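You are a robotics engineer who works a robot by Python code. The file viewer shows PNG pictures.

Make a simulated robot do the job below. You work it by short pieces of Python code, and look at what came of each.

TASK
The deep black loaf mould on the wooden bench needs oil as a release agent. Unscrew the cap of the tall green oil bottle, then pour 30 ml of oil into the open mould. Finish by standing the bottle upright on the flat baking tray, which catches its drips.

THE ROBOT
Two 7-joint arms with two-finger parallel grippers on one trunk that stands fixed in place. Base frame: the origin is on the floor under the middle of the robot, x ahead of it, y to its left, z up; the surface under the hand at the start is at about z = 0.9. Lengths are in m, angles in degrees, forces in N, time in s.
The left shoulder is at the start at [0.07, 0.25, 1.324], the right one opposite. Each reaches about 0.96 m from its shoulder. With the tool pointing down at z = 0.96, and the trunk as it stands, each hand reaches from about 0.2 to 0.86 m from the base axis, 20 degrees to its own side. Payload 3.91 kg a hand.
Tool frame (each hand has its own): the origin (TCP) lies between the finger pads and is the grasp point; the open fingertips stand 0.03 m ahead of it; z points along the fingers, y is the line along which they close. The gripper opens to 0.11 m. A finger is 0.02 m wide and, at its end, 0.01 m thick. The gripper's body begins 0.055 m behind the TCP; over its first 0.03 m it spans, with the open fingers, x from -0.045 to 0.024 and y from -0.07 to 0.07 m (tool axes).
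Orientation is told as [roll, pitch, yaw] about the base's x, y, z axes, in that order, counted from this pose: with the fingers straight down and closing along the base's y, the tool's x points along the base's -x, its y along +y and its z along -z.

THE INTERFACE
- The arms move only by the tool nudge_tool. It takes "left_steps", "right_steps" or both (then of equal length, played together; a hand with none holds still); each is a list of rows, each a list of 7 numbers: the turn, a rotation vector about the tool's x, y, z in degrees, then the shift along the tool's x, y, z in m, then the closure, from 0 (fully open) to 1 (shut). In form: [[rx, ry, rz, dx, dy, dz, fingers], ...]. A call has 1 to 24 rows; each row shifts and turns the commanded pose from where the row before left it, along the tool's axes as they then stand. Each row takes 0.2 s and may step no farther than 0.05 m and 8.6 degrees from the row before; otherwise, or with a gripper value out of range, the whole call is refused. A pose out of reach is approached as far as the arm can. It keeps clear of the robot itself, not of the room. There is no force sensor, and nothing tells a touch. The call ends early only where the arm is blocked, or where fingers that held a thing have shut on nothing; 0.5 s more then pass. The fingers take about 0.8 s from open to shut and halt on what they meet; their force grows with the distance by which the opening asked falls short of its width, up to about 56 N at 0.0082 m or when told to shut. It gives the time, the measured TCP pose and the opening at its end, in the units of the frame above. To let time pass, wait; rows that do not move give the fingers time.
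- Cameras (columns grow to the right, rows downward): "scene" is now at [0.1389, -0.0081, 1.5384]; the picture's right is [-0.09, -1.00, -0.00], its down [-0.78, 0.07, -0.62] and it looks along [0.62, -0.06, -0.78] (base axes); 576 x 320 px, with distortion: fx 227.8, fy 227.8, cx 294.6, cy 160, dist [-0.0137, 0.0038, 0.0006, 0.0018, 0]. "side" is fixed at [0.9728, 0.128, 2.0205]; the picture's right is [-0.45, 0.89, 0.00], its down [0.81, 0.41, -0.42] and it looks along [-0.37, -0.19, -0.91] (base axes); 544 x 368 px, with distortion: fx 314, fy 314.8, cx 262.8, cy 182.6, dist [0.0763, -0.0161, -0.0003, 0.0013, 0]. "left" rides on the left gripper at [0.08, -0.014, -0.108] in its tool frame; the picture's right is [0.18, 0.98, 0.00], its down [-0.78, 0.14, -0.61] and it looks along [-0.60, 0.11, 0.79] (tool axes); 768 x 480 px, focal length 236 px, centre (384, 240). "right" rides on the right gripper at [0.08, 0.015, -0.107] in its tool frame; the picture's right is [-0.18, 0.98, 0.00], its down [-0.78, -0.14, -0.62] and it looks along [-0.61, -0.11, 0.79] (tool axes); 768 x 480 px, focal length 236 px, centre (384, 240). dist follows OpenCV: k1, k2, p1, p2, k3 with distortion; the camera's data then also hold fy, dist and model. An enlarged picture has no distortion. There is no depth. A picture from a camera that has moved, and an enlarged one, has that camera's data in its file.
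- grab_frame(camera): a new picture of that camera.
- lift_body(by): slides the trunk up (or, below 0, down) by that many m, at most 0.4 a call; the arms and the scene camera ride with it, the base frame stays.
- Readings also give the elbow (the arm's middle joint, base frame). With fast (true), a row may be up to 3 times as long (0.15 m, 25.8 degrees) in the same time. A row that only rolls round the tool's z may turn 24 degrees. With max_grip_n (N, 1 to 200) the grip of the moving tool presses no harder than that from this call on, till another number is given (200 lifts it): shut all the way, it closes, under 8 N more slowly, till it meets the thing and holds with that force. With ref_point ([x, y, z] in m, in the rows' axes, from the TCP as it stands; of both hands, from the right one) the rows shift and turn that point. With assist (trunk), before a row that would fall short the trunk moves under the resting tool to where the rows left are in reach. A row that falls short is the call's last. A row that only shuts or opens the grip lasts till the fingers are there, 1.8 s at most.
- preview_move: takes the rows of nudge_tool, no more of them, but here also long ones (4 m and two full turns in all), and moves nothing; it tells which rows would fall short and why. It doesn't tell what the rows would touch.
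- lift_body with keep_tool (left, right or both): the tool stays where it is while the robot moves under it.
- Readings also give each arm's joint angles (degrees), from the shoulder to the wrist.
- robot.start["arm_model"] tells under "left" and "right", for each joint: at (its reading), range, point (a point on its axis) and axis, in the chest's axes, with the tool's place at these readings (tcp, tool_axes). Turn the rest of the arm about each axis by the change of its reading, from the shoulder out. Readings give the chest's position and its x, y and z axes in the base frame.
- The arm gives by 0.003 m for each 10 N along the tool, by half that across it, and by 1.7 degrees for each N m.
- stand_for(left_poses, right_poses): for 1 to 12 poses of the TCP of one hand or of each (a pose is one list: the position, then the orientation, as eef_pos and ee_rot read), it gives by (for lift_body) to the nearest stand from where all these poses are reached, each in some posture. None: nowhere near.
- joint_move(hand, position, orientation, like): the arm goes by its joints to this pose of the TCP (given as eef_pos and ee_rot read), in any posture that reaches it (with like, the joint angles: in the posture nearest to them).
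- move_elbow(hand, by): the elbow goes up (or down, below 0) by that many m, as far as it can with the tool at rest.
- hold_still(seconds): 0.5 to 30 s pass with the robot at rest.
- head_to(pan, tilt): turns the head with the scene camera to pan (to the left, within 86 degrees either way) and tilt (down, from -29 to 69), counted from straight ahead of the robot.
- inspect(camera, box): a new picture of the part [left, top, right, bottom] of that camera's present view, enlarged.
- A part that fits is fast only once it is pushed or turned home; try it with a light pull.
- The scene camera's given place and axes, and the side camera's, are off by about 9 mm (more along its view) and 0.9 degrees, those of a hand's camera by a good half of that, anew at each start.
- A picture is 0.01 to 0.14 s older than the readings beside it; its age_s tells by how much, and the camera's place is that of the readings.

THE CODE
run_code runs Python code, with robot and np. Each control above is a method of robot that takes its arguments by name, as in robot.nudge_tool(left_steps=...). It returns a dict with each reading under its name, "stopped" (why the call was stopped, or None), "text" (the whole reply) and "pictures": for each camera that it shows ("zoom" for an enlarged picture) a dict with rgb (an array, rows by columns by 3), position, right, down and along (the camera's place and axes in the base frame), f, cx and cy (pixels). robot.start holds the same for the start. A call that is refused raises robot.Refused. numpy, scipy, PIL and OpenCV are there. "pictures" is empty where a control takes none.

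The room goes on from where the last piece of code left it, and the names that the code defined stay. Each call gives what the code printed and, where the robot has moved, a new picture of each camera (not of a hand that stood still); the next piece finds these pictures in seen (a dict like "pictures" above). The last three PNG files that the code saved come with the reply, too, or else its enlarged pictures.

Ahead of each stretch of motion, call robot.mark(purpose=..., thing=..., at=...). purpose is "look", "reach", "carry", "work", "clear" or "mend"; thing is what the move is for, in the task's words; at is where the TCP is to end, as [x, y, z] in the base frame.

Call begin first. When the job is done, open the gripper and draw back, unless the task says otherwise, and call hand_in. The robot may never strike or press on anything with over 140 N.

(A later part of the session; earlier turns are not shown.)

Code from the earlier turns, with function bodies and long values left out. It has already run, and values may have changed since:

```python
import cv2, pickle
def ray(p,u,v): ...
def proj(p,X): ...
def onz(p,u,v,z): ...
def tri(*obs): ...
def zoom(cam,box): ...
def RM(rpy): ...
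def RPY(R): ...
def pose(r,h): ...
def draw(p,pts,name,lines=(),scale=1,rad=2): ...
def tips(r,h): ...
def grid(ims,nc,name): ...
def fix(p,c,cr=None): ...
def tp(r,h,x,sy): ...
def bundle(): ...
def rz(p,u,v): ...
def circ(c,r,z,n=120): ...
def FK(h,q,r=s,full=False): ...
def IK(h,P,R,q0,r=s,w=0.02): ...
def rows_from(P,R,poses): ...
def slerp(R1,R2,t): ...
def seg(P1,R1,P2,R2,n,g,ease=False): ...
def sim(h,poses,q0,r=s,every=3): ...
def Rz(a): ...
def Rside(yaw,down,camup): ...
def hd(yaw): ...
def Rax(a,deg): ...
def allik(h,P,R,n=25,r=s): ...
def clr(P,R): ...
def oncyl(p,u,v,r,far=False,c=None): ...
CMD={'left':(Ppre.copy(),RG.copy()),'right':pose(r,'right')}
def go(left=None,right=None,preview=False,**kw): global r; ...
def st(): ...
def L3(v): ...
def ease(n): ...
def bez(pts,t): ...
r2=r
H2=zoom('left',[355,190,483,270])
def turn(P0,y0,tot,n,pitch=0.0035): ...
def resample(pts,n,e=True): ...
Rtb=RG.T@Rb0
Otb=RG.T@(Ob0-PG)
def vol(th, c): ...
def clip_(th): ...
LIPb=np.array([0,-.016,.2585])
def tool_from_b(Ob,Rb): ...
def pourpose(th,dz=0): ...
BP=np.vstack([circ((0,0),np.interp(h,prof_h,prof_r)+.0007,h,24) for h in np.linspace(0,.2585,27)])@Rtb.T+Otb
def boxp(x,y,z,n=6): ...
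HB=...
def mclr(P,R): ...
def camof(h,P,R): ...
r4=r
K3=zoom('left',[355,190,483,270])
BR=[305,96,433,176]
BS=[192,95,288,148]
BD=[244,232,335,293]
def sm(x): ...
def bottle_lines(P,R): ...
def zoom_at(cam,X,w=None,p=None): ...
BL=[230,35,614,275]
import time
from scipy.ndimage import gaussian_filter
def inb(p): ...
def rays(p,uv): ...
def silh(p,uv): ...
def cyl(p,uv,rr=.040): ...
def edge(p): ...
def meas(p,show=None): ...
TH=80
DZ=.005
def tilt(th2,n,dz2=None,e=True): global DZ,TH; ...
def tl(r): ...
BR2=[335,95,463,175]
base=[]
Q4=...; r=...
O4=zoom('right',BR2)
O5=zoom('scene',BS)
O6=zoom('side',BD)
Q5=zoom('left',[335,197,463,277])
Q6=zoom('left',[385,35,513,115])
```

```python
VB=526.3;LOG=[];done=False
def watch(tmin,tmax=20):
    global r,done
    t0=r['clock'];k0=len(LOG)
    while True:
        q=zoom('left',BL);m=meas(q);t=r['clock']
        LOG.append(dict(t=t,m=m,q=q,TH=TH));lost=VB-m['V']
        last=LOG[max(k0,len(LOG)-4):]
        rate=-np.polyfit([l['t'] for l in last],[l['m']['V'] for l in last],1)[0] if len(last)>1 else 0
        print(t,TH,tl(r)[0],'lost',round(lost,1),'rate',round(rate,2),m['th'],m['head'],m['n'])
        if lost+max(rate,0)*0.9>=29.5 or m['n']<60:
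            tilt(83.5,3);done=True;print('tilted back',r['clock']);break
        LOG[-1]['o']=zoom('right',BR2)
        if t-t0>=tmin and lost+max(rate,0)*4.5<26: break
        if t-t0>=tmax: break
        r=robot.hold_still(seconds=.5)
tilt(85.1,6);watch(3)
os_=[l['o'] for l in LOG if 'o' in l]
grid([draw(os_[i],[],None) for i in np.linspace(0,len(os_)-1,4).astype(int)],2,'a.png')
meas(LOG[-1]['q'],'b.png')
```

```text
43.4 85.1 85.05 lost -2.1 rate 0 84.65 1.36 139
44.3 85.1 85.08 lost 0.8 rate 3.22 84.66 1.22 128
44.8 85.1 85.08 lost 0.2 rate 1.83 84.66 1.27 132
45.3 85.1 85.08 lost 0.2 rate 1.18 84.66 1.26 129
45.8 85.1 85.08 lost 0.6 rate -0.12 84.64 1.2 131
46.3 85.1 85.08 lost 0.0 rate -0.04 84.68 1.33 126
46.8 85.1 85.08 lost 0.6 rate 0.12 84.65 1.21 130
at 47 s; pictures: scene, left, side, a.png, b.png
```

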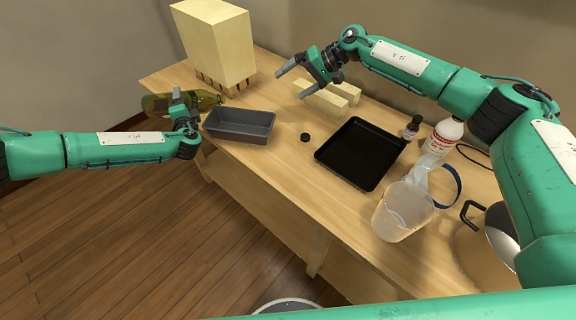

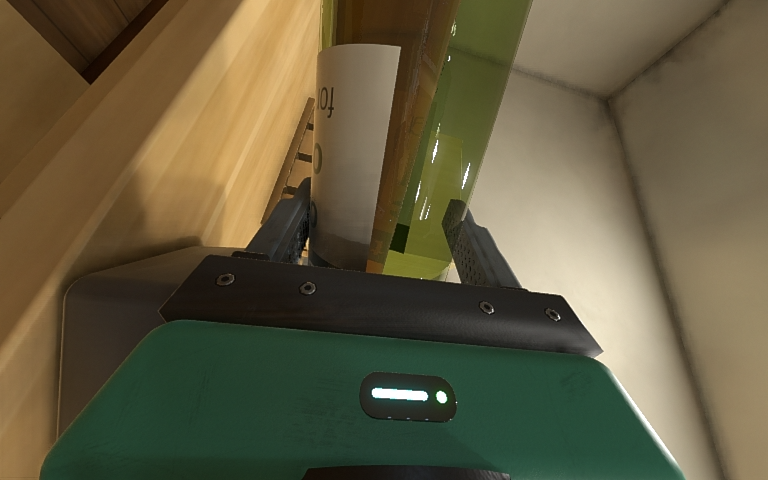

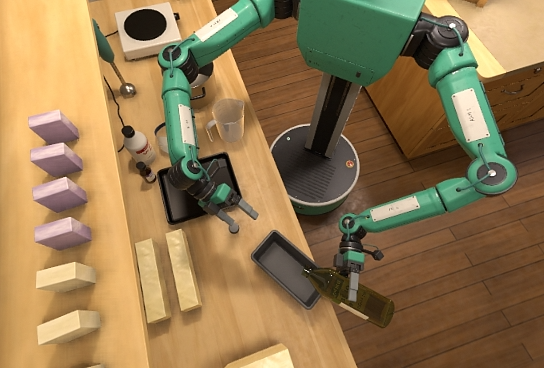

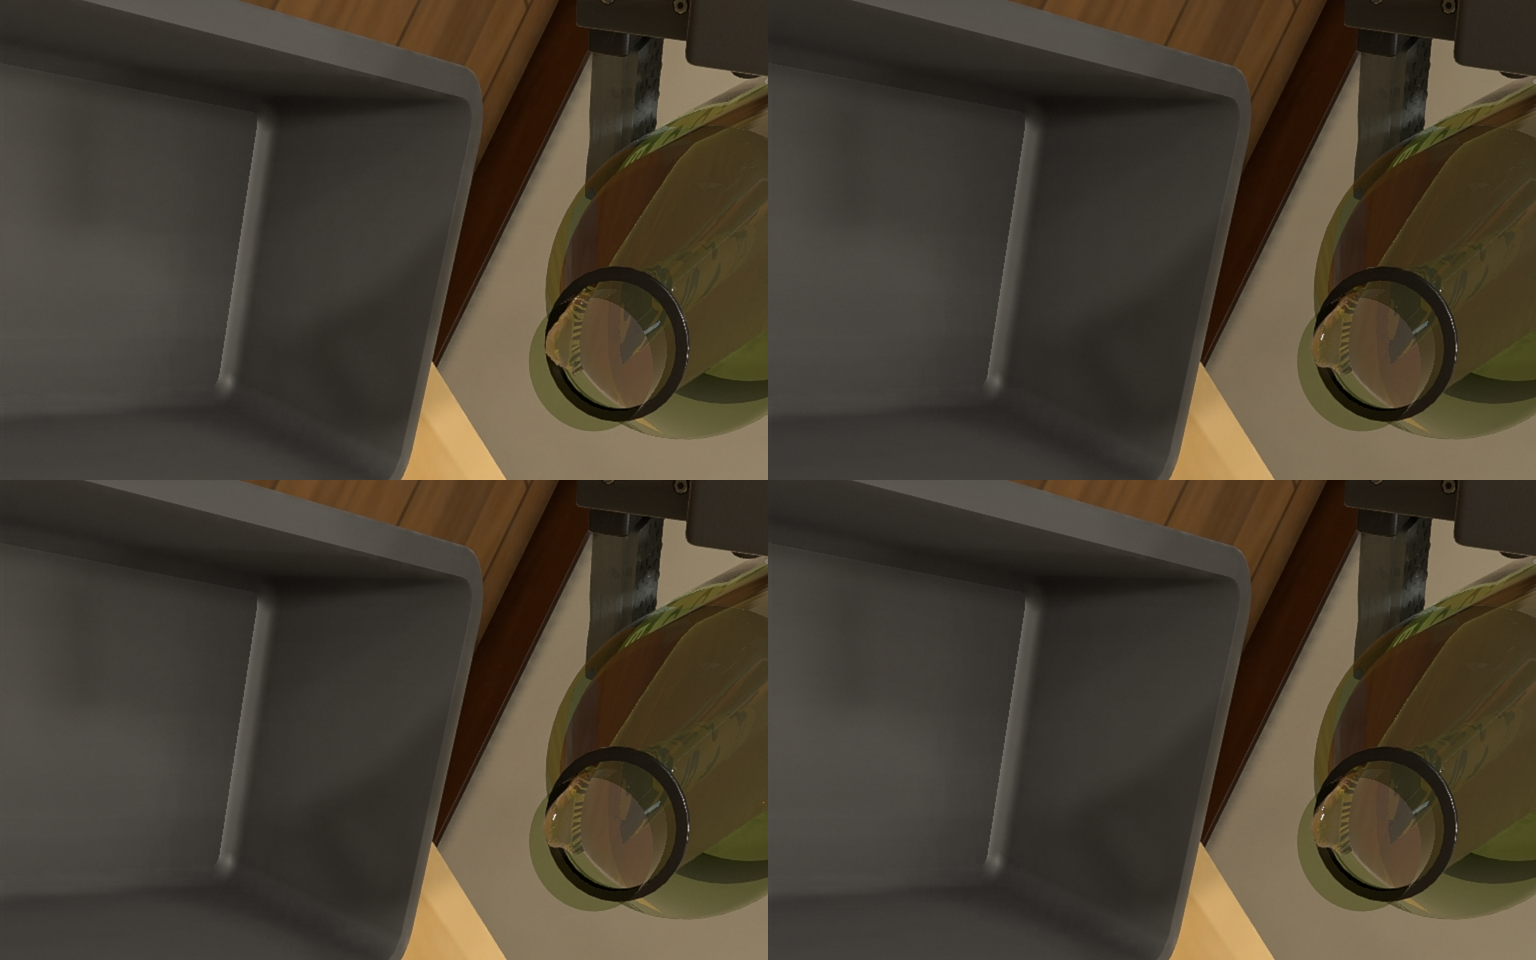

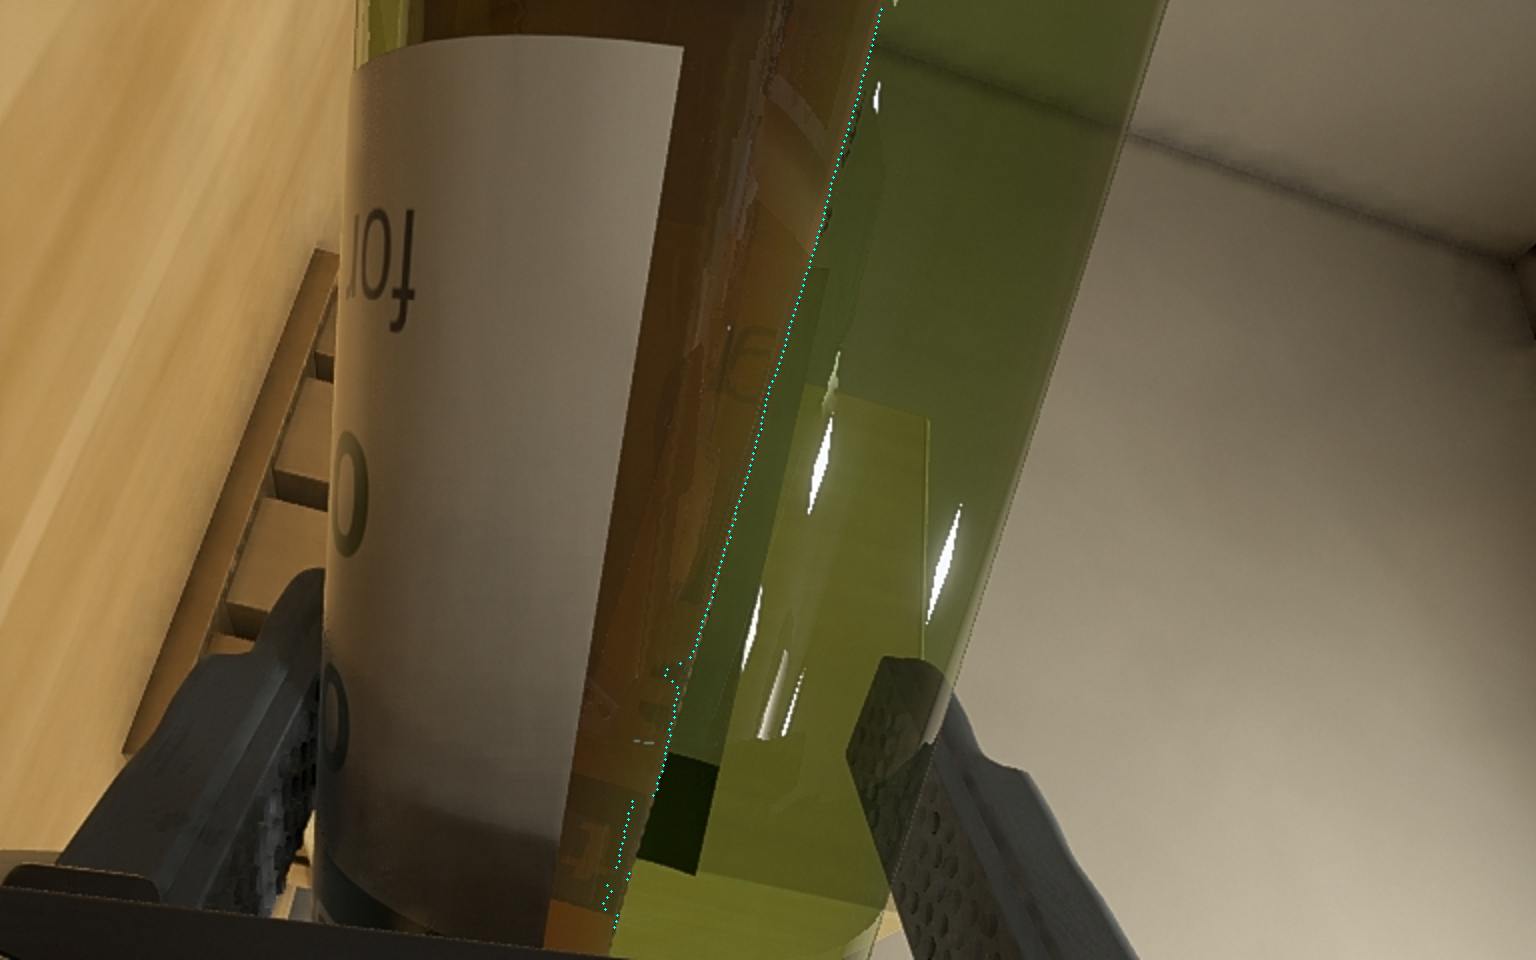

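```python
VB=525.9;k=len(LOG)
tilt(86.15,4);watch(2.5)
os_=[l['o'] for l in LOG[k:] if 'o' in l]
if os_: grid([draw(os_[i],[],None) for i in np.linspace(0,len(os_)-1,4).astype(int)],2,'a.png')
meas(LOG[-1]['q'],'b.png')
```

```text
47.8 86.15 86.12 lost -0.6 rate 0 85.94 4.48 139
48.7 86.15 86.12 lost 4.4 rate 5.56 85.82 3.92 133
49.5 86.15 86.12 lost 10.3 rate 6.39 85.5 2.78 134
50.3 86.15 86.12 lost 12.1 rate 5.31 85.61 2.95 136
51.1 86.15 86.12 lost 13.6 rate 3.67 85.76 3.26 133
52.0 86.15 86.12 lost 18.7 rate 3.24 85.72 2.88 140
52.8 86.15 86.12 lost 19.6 rate 3.31 85.68 2.73 142
53.7 86.15 86.12 lost 22.0 rate 3.05 85.56 2.28 139
54.5 86.15 86.12 lost 21.2 rate 1.19 85.73 2.76 137
55.4 86.15 86.12 lost 21.5 rate 0.58 85.75 2.79 142
at 56 s; pictures: scene, side, a.png, b.png
```

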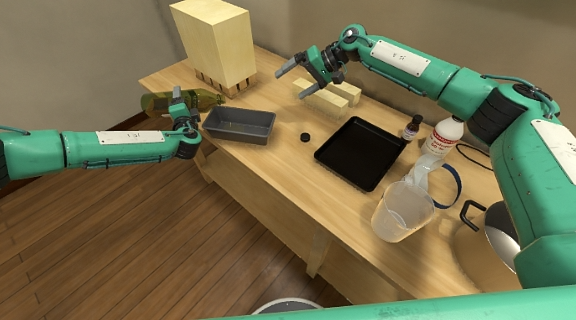

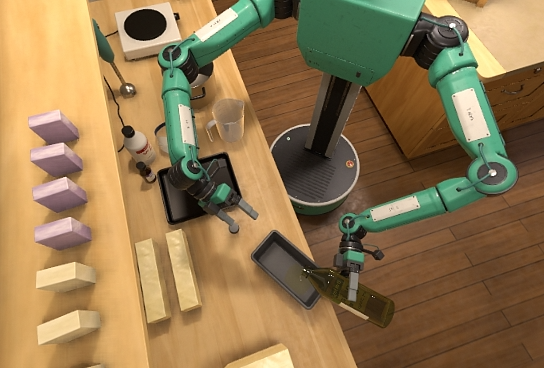

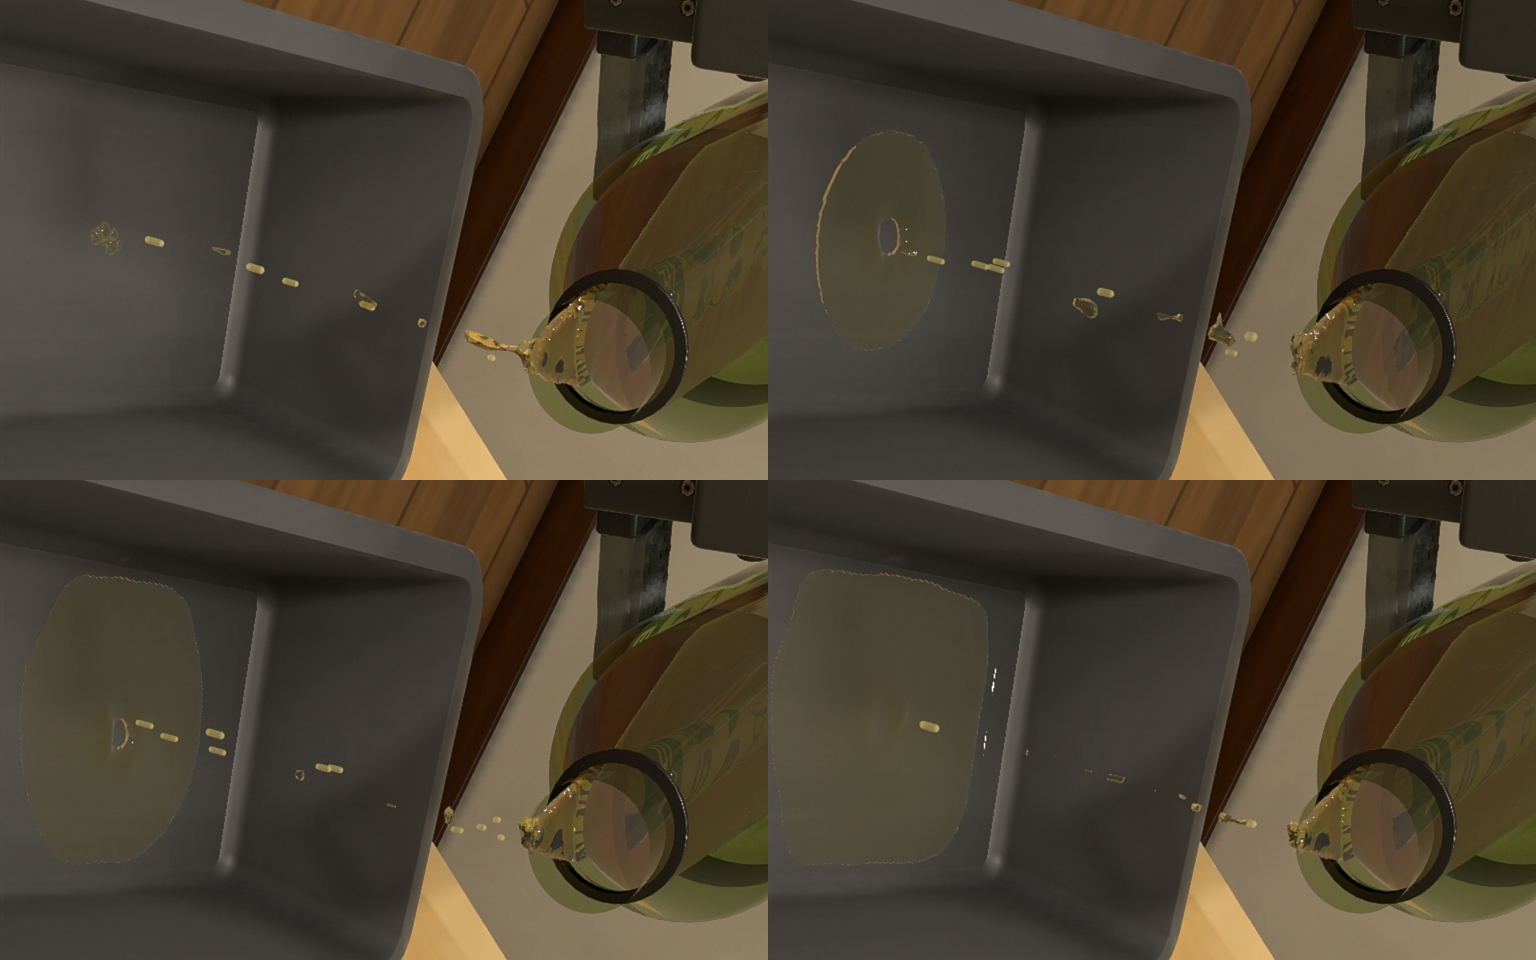

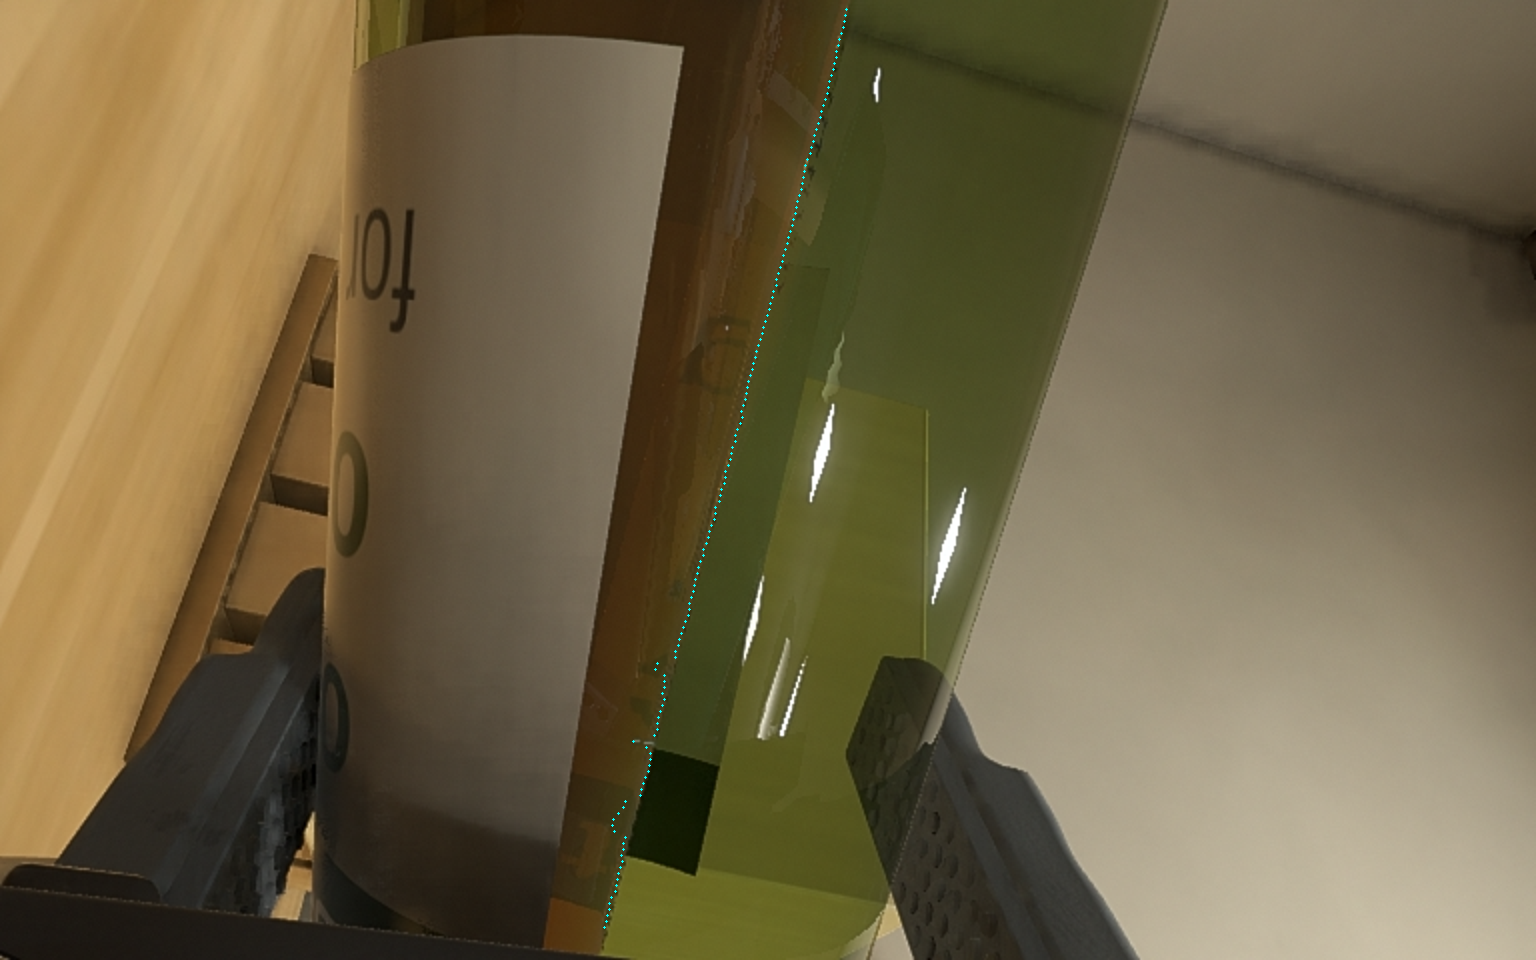

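```python
k=len(LOG);tb=None
r=robot.hold_still(seconds=.5);tlast=r['clock']
for it in range(16):
    q=zoom('left',BL);m=meas(q);t=r['clock'];LOG.append(dict(t=t,m=m,q=q,TH=TH));lost=VB-m['V']
    last=LOG[-5:];co=np.polyfit([l['t']-t for l in last],[VB-l['m']['V'] for l in last],1)
    print(t,TH,tl(r)[0],'lost',round(lost,1),'fit',np.round(co,2),m['th'],m['head'],m['n'])
    if (lost+co[1])/2+max(co[0],0)*.7>=30 or m['n']<60: break
    if it>=1 and t-tlast>.7 and lost+co[0]*4<30 and TH<86.45:
        tilt(TH+.15,2);tlast=r['clock']+1.5
    else: r=robot.hold_still(seconds=.5)
tilt(83.5,4);print('back',r['clock'],tl(r))
r=robot.hold_still(seconds=1.5)
q=zoom('left',BL);print(r['clock'],tl(r),meas(q,'b.png'))
U1=zoom('right',BR2);U2=zoom('scene',BS);U3=zoom('side',BD);U4=zoom('right',BR)
grid([draw(o,[],None) for o in(U1,U4,U2,U3)],2,'a.png')
U5=zoom('left',[335,197,463,277]);U6=zoom('left',[385,35,513,115])
grid([draw(o,[],None) for o in(Q5,Q6,U5,U6)],2,'c.png')
```

```text
59.4 86.15 86.12 lost 23.0 fit [ 0.39 23.13] 85.81 2.85 138
60.1 86.15 86.12 lost 22.6 fit [ 0.21 22.79] 85.87 3.02 138
60.8 86.30000000000001 86.12 lost 22.9 fit [ 0.28 23.01] 85.85 2.97 140
61.5 86.30000000000001 86.12 lost 22.8 fit [ 0.23 23.03] 85.88 3.05 140
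62.3 86.30000000000001 86.12 lost 22.7 fit [-0.06 22.72] 85.92 3.14 142
63.0 86.30000000000001 86.12 lost 23.7 fit [ 0.27 23.34] 85.89 3.01 138
63.7 86.45000000000002 86.12 lost 23.7 fit [ 0.34 23.65] 85.89 3.03 139
64.4 86.45000000000002 86.12 lost 25.8 fit [ 0.96 25.11] 85.82 2.72 140
65.2 86.45000000000002 86.12 lost 25.8 fit [ 1.15 26.04] 85.82 2.71 143
65.9 86.45000000000002 86.12 lost 27.3 fit [ 1.27 27.11] 85.78 2.54 143
66.6 86.45000000000002 86.12 lost 27.9 fit [ 1.35 28.04] 85.8 2.56 144
67.3 86.45000000000002 86.12 lost 27.3 fit [ 0.71 27.83] 85.84 2.68 142
68.1 86.45000000000002 86.12 lost 28.3 fit [ 0.69 28.35] 85.84 2.62 138
68.8 86.45000000000002 86.12 lost 27.6 fit [ 0.14 27.89] 85.89 2.79 139
69.5 86.45000000000002 86.12 lost 28.7 fit [ 0.26 28.34] 85.89 2.72 135
70.3 86.45000000000002 86.12 lost 30.3 fit [ 0.87 29.75] 85.82 2.47 136
back 71.9 (np.float64(83.28), np.float64(0.05))
73.4 (np.float64(83.4), np.float64(0.12)) {'V': 498.5, 'th': 83.24, 'y': -1.937, 'head': -3.99, 'mad': 0.051, 'n': 145, 'h': [0.046, 0.1251]}
at 73 s; pictures: scene, left, side, b.png, a.png, c.png
```

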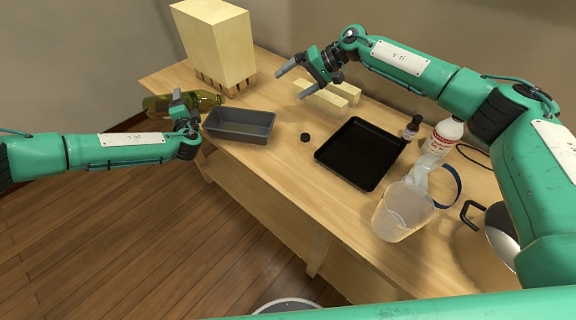

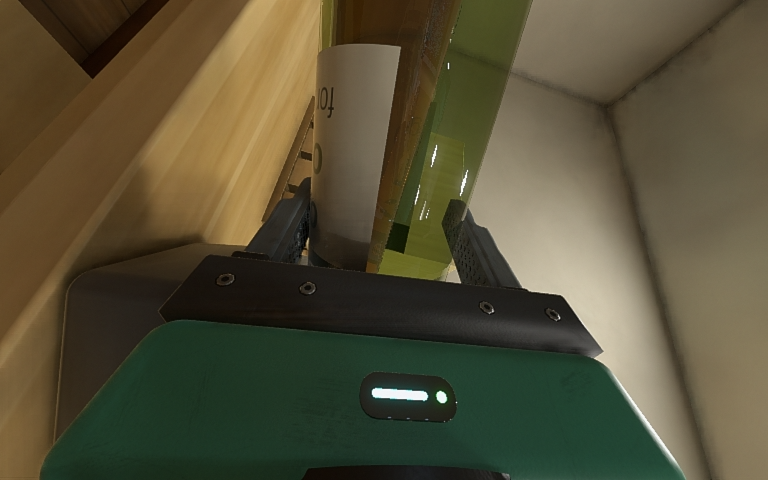

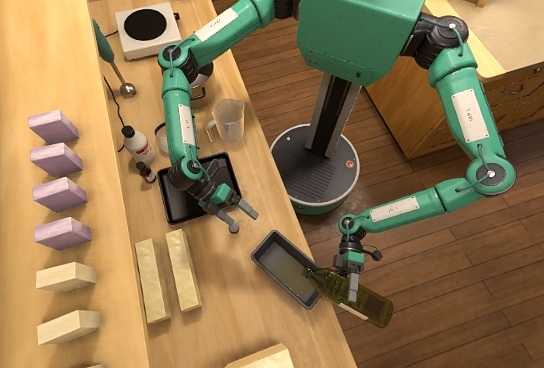

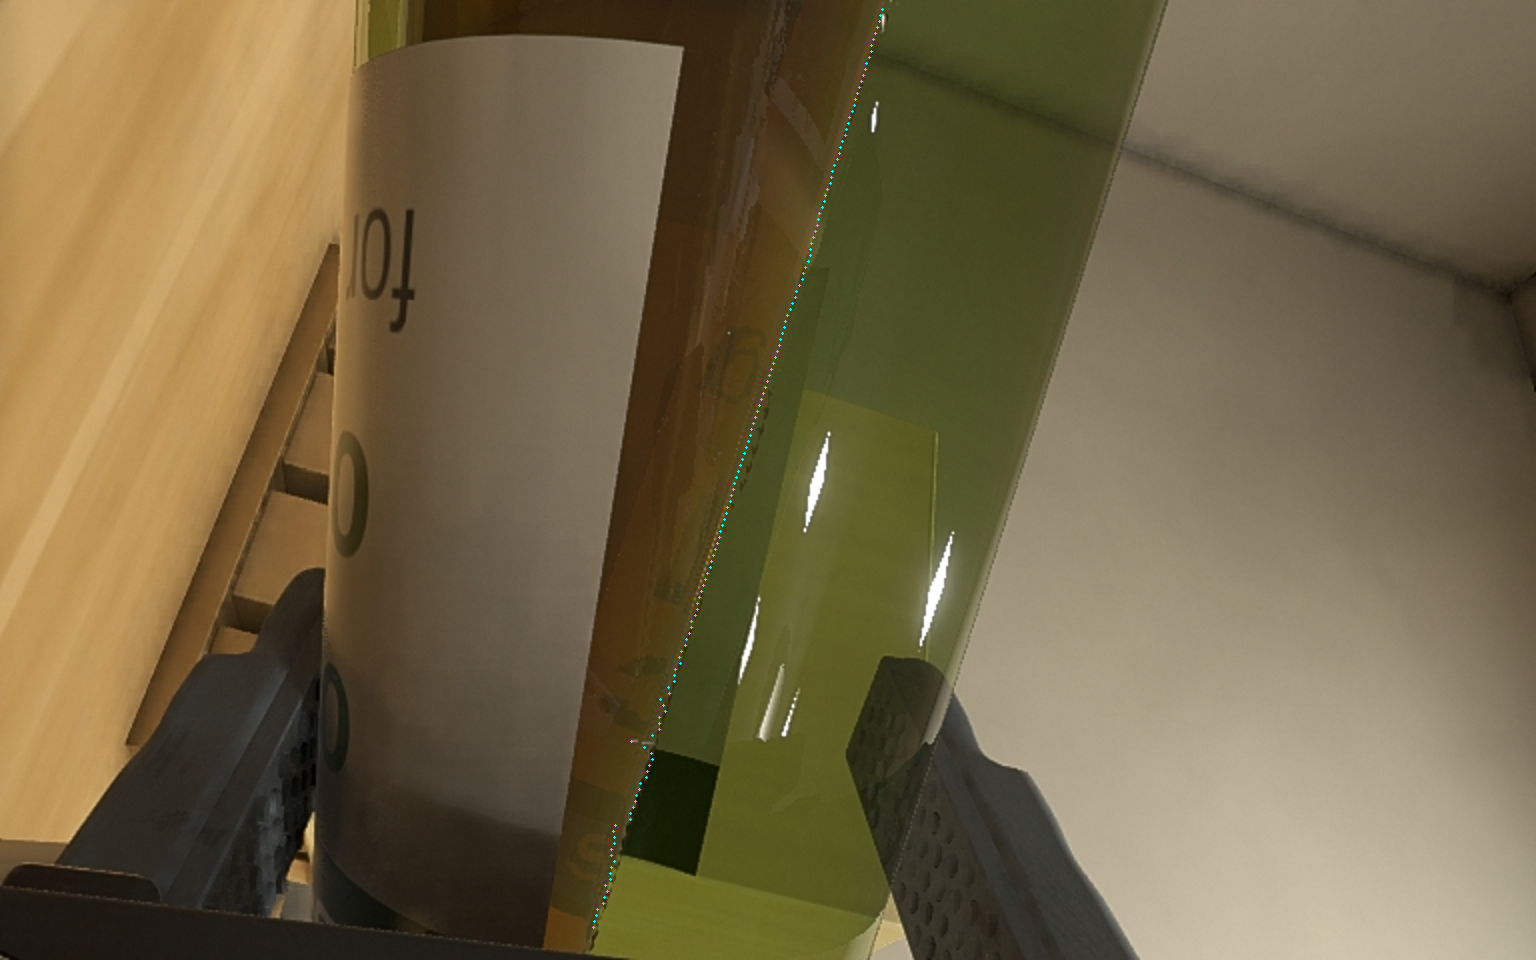

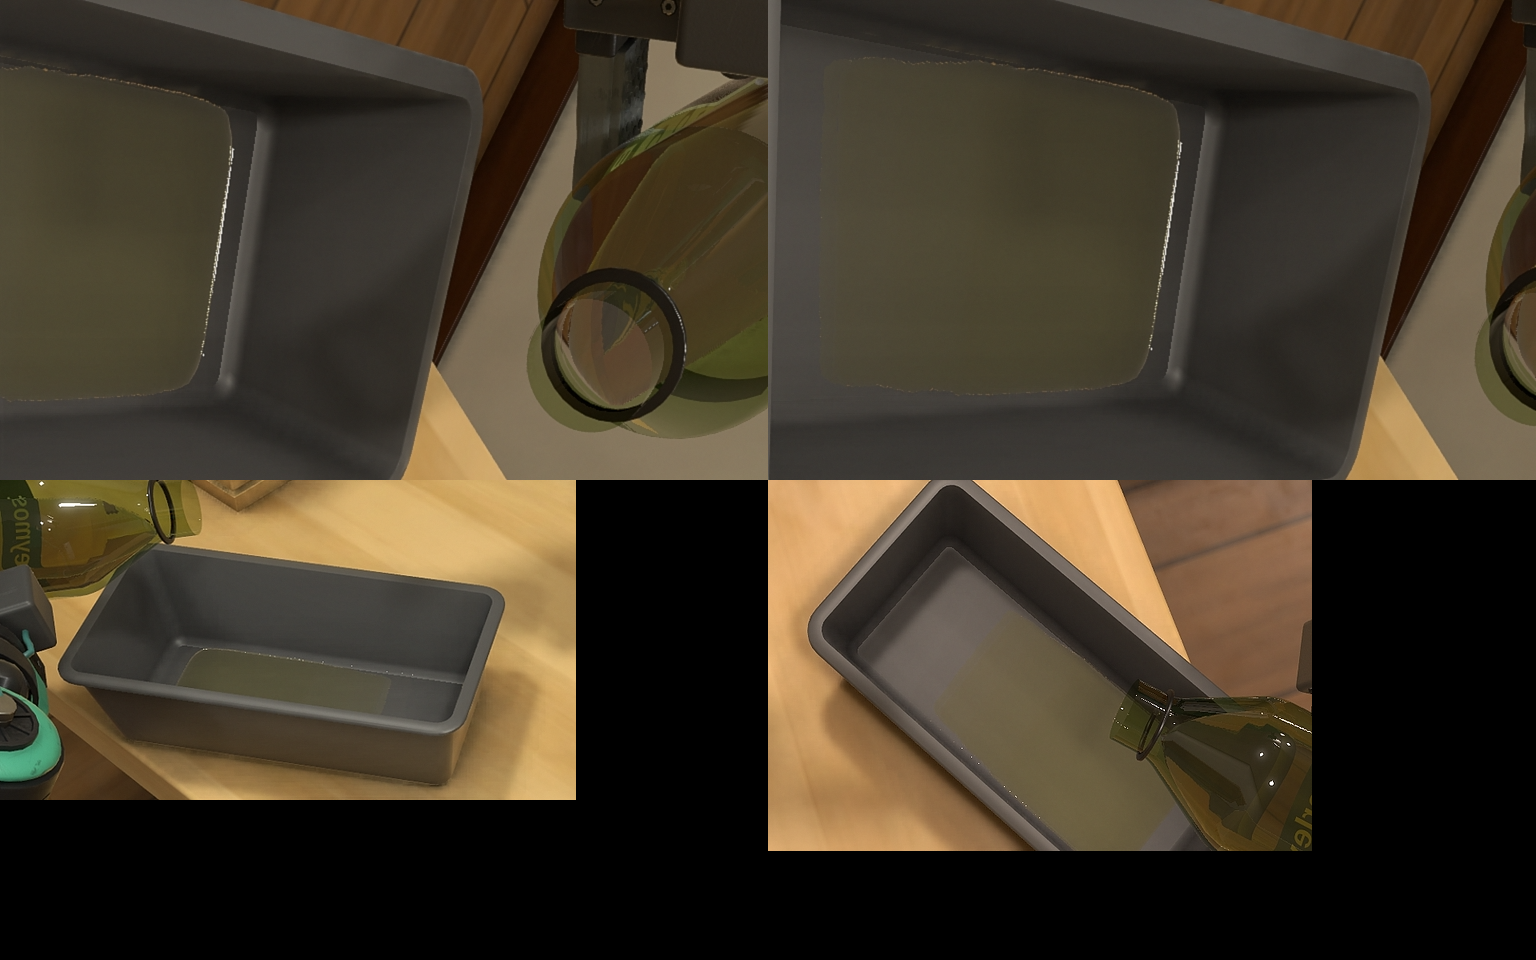

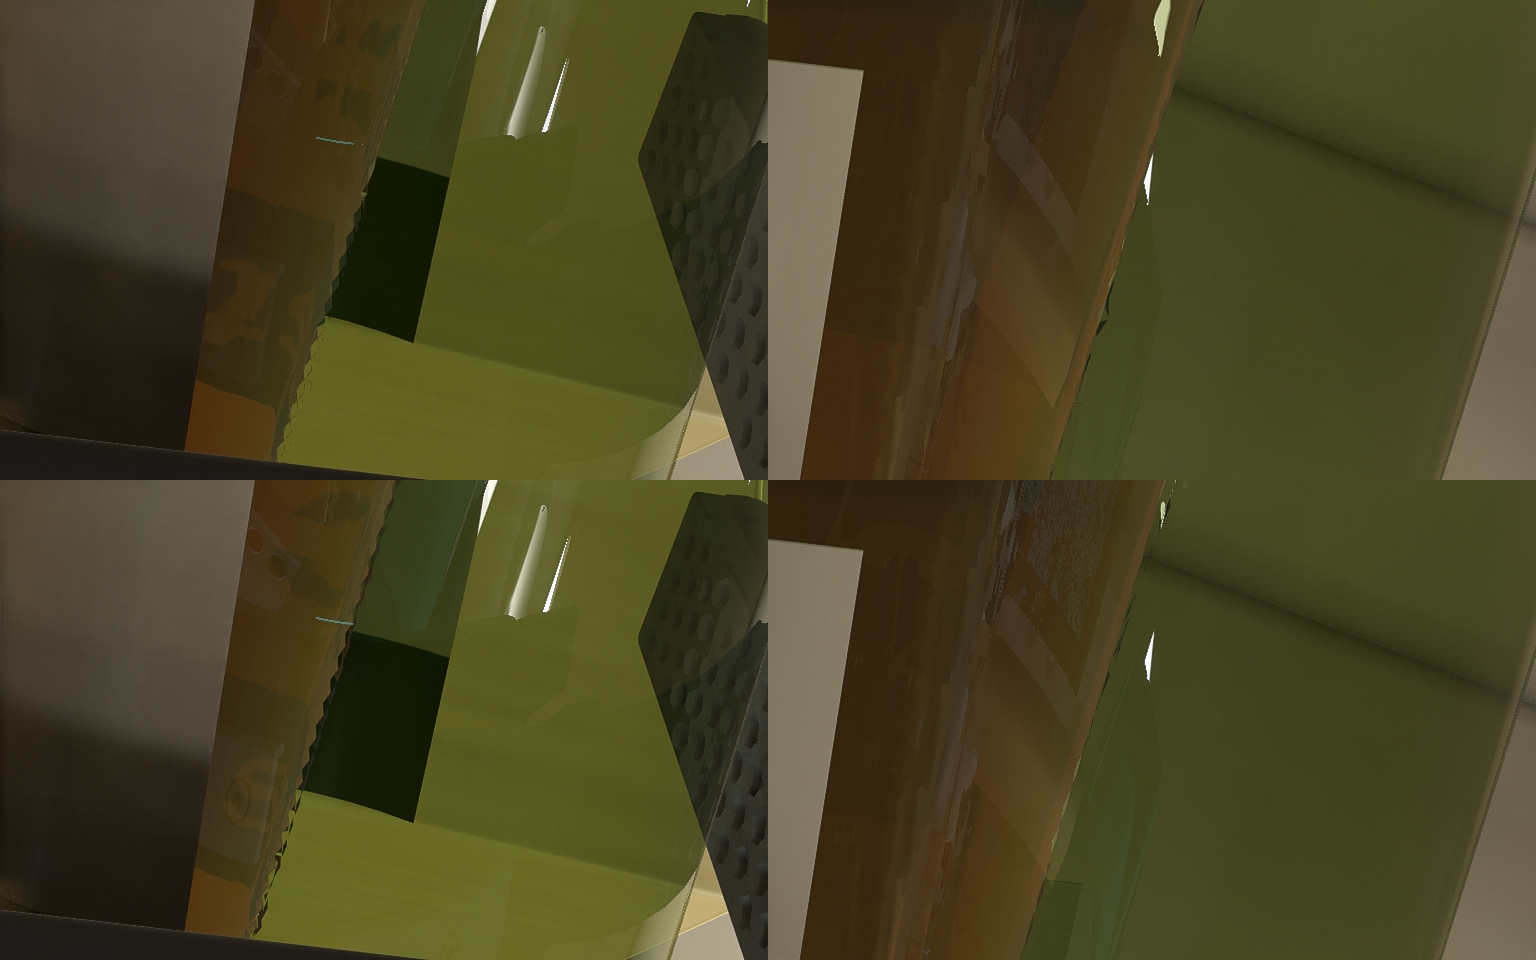

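```python
r=robot.hold_still(seconds=.5)
qs=[zoom('left',BL) for i in range(3)]
for x in qs: print(meas(x))
A_=np.mean([b[0]['rgb'].astype(np.float32).mean(2) for b in base],0);B_=np.mean([x['rgb'].astype(np.float32).mean(2) for x in qs],0)
def shift(A,Bm,box):
    l,t,rr,b=box;hp=lambda x:(gaussian_filter(x,1.2)-gaussian_filter(x,10)).astype(np.float32)
    W=np.array([[1,0,l],[0,1,t]],np.float32)
    cc,W=cv2.findTransformECC(hp(A)[t:b,l:rr].copy(),hp(Bm),W,cv2.MOTION_TRANSLATION,(3,200,1e-6),None,1)
    return W[:,2]-[l,t],cc
pb=inb(qs[0])
for nm,box in(('corner',(700,135,764,250)),('ceil line',(570,80,660,150)),('label',(300,10,360,60)),('label2',(330,370,370,445))):
    d,cc=shift(A_,B_,box);c=np.array([(box[0]+box[2])/2,(box[1]+box[3])/2]) if nm!='corner' else np.array([760,149.])
    a,b=rays(pb,[c,c+d]);Rb=Rax([1,0,0],83.3)
    print(nm,d,round(cc,3),'dir',Rb@a,'d elev deg',np.degrees(np.arcsin((Rb@b)[2])-np.arcsin((Rb@a)[2])))
u4=fix(U4,'right')
poly=np.array([onz(u4,u-768,v,.905)[:2] for u,v in((825,62),(870,57),(1020,67),(1165,98),(1180,115),(1150,360),(1135,382),(980,395),(850,386),(822,370))])
print('puddle cm2',.5*abs(np.sum(poly[:,0]*np.roll(poly[:,1],1)-poly[:,1]*np.roll(poly[:,0],1)))*1e4)
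```

```text
{'V': 498.5, 'th': 83.24, 'y': -1.936, 'head': -3.98, 'mad': 0.065, 'n': 137, 'h': [0.046, 0.1251]}
{'V': 498.5, 'th': 83.23, 'y': -1.938, 'head': -4.0, 'mad': 0.067, 'n': 139, 'h': [0.046, 0.1251]}
{'V': 498.2, 'th': 83.21, 'y': -1.955, 'head': -4.07, 'mad': 0.073, 'n': 140, 'h': [0.046, 0.1251]}
corner [-3.7711 -2.3249] 0.921 dir [0.7375 0.2551 0.6253] d elev deg -0.33438971773592785
ceil line [-0.0475  0.043 ] 0.996 dir [0.8465 0.2673 0.4605] d elev deg -0.0015941578889098471
label [-0.1416 -0.0369] 0.999 dir [0.9629 0.2698 0.0001] d elev deg -0.013746792581743475
label2 [ 0.1093 -0.0978] 0.927 dir [ 0.9122 -0.3415  0.2265] d elev deg 0.009861646959157895
puddle cm2 111.0642784175761
at 74 s; pictures: scene, side, 254_zoom.png, 255_zoom.png, 256_zoom.png
```

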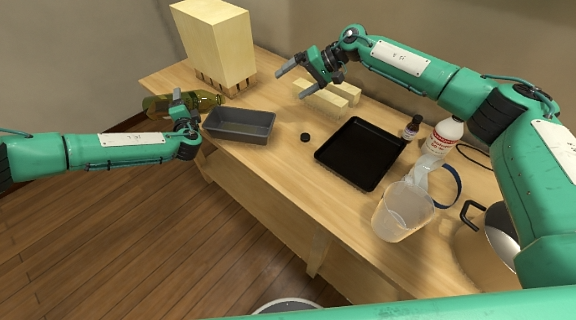

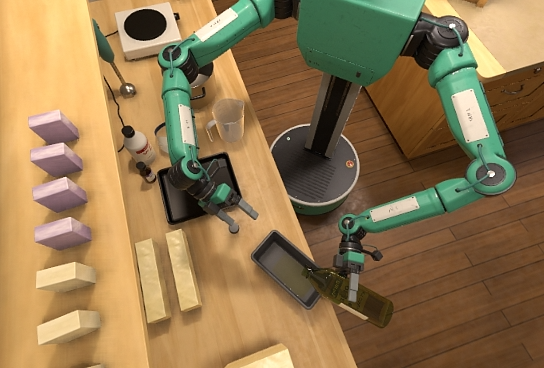

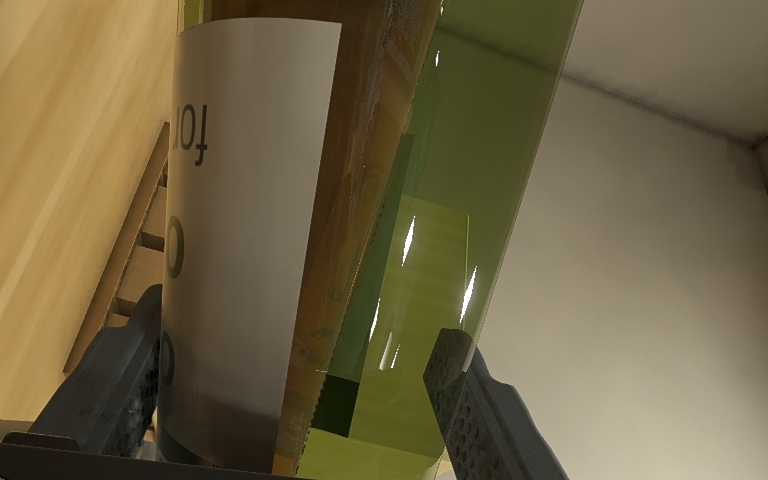

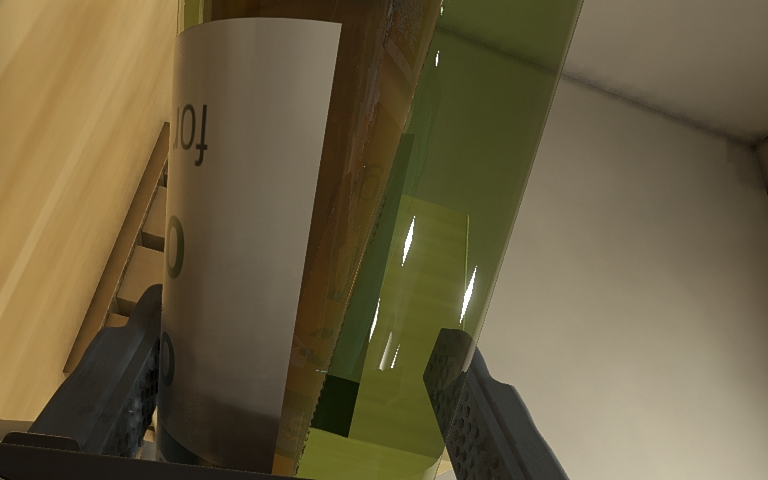

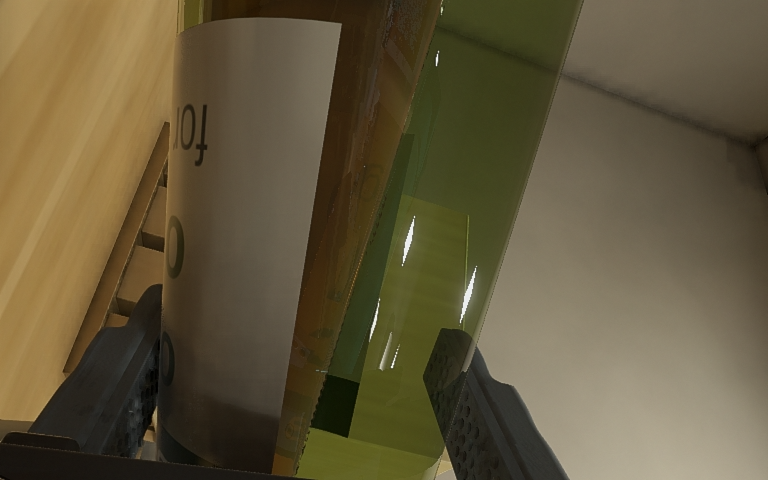

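```python
P0,R_=CMD['left'];Pm=np.array([.735,.135,1.14]);N=20;lp=[];rp=[]
Pq,Rq=CMD['right'];Ph=np.array([.45,-.27,1.36]);Rh=RM([0,0,0])
for i in range(N):
    t=(i+1)/N;tt=.25*t+.75*sm(t)
    th=83.5*(1-tt);yw=-18*sm((t-.3)/.7)
    lp.append((bez([P0,P0+[0,0,.05],np.array([.78,.30,1.15]),np.array([.76,.24,1.15]),Pm],tt),Rz(yw)@Rax([1,0,0],th)@Rtb.T,1))
    u=sm(t);rp.append((bez([Pq,np.array([.62,-.15,1.27]),Ph],u),slerp(Rq,Rh,u),0))
rows=rows_from(P0,R_,lp)
for i,(P,R,g) in enumerate(lp):
    X=P+np.vstack([BP,HB])@R.T;RH=rp[i][0]+HB@rp[i][1].T
    print(i,np.round(P,3),round(np.degrees(np.arccos(min(1,(R@Rtb)[2,2]))),1),'lip',np.round(P+R@(Otb+Rtb@LIPb),3),mclr(P,R),round(np.min(np.linalg.norm(X[::3,None]-RH[None,::2],axis=2)),3),round(np.linalg.norm(rows[i][:3]),1),round(np.linalg.norm(rows[i][3:6]),3))
sim('right',rp,r['right_joint angles'],r,every=5)
t=go(lp,rp,preview=True);print(t)
if t.startswith('every') and min(mclr(P,R)[0] for P,R,g in lp)>.02:
    robot.mark(purpose='carry',thing='tall green oil bottle',at=[.63,-.277,1.024])
    go(lp,rp);st()
```

```text
0 [0.778 0.303 1.049] 82.0 lip [0.784 0.165 1.052] [0.041 0.013] 0.22 1.5 0.004
1 [0.778 0.303 1.055] 79.7 lip [0.784 0.165 1.064] [0.048 0.019] 0.222 2.3 0.006
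2 [0.778 0.303 1.062] 76.6 lip [0.785 0.166 1.078] [0.056 0.028] 0.225 3.1 0.007
3 [0.778 0.303 1.071] 72.8 lip [0.785 0.167 1.096] [0.066 0.038] 0.232 3.8 0.009
4 [0.778 0.302 1.081] 68.5 lip [0.784 0.168 1.116] [0.075 0.047] 0.24 4.3 0.01
5 [0.777 0.3   1.091] 63.7 lip [0.784 0.169 1.138] [0.083 0.056] 0.251 4.8 0.011
6 [0.777 0.296 1.102] 58.5 lip [0.783 0.171 1.16 ] [0.088 0.067] 0.265 5.2 0.011
7 [0.776 0.292 1.112] 53.1 lip [0.78  0.172 1.182] [0.088 0.079] 0.281 5.5 0.011
8 [0.774 0.285 1.121] 47.5 lip [0.776 0.172 1.203] [0.084 0.091] 0.291 5.7 0.012
9 [0.771 0.276 1.129] 41.8 lip [0.772 0.172 1.221] [0.073 0.102] 0.299 5.9 0.012
10 [0.768 0.264 1.135] 36.0 lip [0.767 0.17  1.237] [0.057 0.111] 0.31 6.0 0.013
11 [0.765 0.251 1.14 ] 30.4 lip [0.761 0.167 1.25 ] [0.044 0.117] 0.322 5.9 0.015
12 [0.761 0.236 1.143] 25.0 lip [0.756 0.163 1.261] [0.043 0.118] 0.335 5.8 0.016
13 [0.756 0.219 1.144] 19.8 lip [0.751 0.157 1.268] [0.043 0.119] 0.347 5.5 0.017
14 [0.752 0.202 1.144] 15.0 lip [0.747 0.15  1.273] [0.044 0.12 ] 0.358 5.1 0.018
15 [0.747 0.184 1.144] 10.7 lip [0.743 0.143 1.276] [0.044 0.121] 0.366 4.6 0.018
16 [0.743 0.168 1.143] 6.9 lip [0.741 0.135 1.277] [0.045 0.122] 0.371 4.0 0.017
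17 [0.74  0.154 1.142] 3.8 lip [0.739 0.128 1.278] [0.045 0.123] 0.373 3.3 0.015
18 [0.737 0.142 1.141] 1.5 lip [0.737 0.122 1.278] [0.046 0.122] 0.373 2.5 0.012
19 [0.735 0.135 1.14 ] 0.0 lip [0.737 0.118 1.277] [0.046 0.121] 0.371 1.5 0.008
4 [ 0.705 -0.096  1.18 ] [  87.   36.  -86.   78.  -60.   60. -154.] 0.0 elb [ 0.41 -0.47  1.31] wr [ 0.69 -0.23  1.31]
9 [ 0.609 -0.16   1.26 ] [ 102.   46.  -91.   98.  -66.   74. -134.] 0.0 elb [ 0.36 -0.52  1.39] wr [ 0.6  -0.24  1.43]
14 [ 0.502 -0.233  1.331] [ 117.   54.  -92.  111.  -65.   94. -122.] 0.0 elb [ 0.3  -0.56  1.44] wr [ 0.5  -0.26  1.52]
19 [ 0.45 -0.27  1.36] [ 123.   58.  -92.  116.  -63.  104. -118.] 0.0 elb [ 0.27 -0.58  1.45] wr [ 0.45 -0.27  1.55]
every row is in reach
t 78.9 chest [0.0053, 0.0001, 1.3237]
left [0.7348 0.1348 1.1405] [0.3, -75.0, -18.5] w 0.0803 err [-0.0002 -0.0002  0.0005] [ 0.07 -0.02 -0.21] 
   q [74.6, 42.7, -89.7, 104.0, 0.7, -44.1, 84.5] elb [0.3657, 0.5063, 1.2414]
right [ 0.4487 -0.2709  1.3609] [0.3, 0.2, 0.3] w 0.11 err [-0.0013 -0.0009  0.0009] [0.3 0.2 0.3] 
   q [123.4, 57.7, -92.0, 116.7, -61.7, 104.7, -117.8] elb [0.2614, -0.5802, 1.4492]
at 79 s; pictures: scene, right, left, side
```

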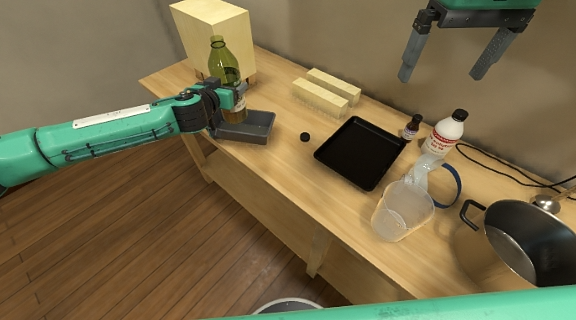

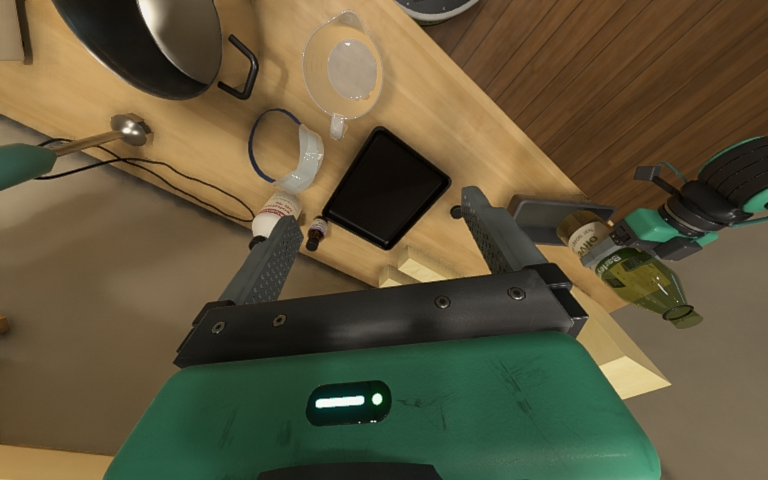

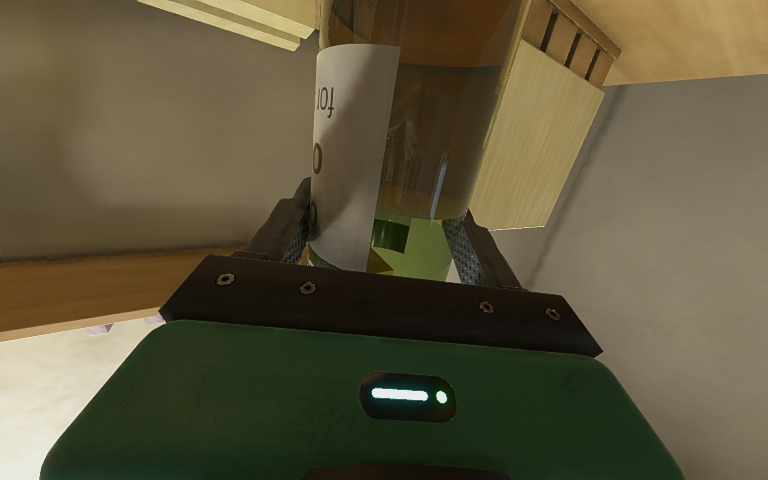

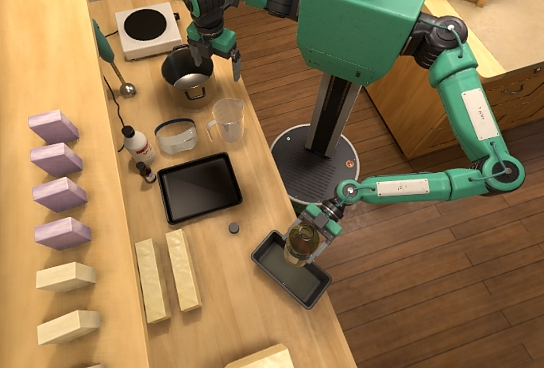

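```python
r=robot.hold_still(seconds=1.0)
W1=zoom('left',[355,190,483,270])
def lev(p):
    im=gaussian_filter(p['rgb'].astype(float),(.7,2,0));ch=(im[...,0]-im[...,1])/(im[...,0]+im[...,1]+20);out=[]
    for u in range(140,530,30):
        k=int(np.argmax(np.cumsum(np.clip((ch[100:330,u]-.04)/.03,-1,1))));out.append((u+.5,100+k+1))
    return cyl(inb(p),out)[:,2]*1e3
for nm,p in(('before0',H2),('before',K3),('after',W1)): print(nm,np.round(lev(p),2))
print('ml',(np.median(lev(K3)-lev(W1)))*np.pi*16/10,(np.median(lev(H2)-lev(W1)))*np.pi*16/10,tl(r2),tl(r4),tl(r))
grid([draw(o,[],None) for o in(K3,W1)],2,'a.png')
```

```text
before0 [107.55 107.51 107.57 107.61 107.61 107.64 107.65 107.7  107.79 107.87 107.93 108.05 108.04]
before [107.88 107.85 107.85 107.95 107.88 107.99 107.93 108.05 108.08 108.16 108.22 108.43 108.43]
after [ 99.82 101.37 101.41 101.36 101.13 101.26 101.35 101.34 101.49 101.96 101.99  97.09 102.01]
ml 33.11766146257873 31.676566258971867 (np.float64(0.24), np.float64(-0.2)) (np.float64(0.27), np.float64(-0.2)) (np.float64(0.08), np.float64(0.0))
at 80 s; pictures: scene, side, a.png
```

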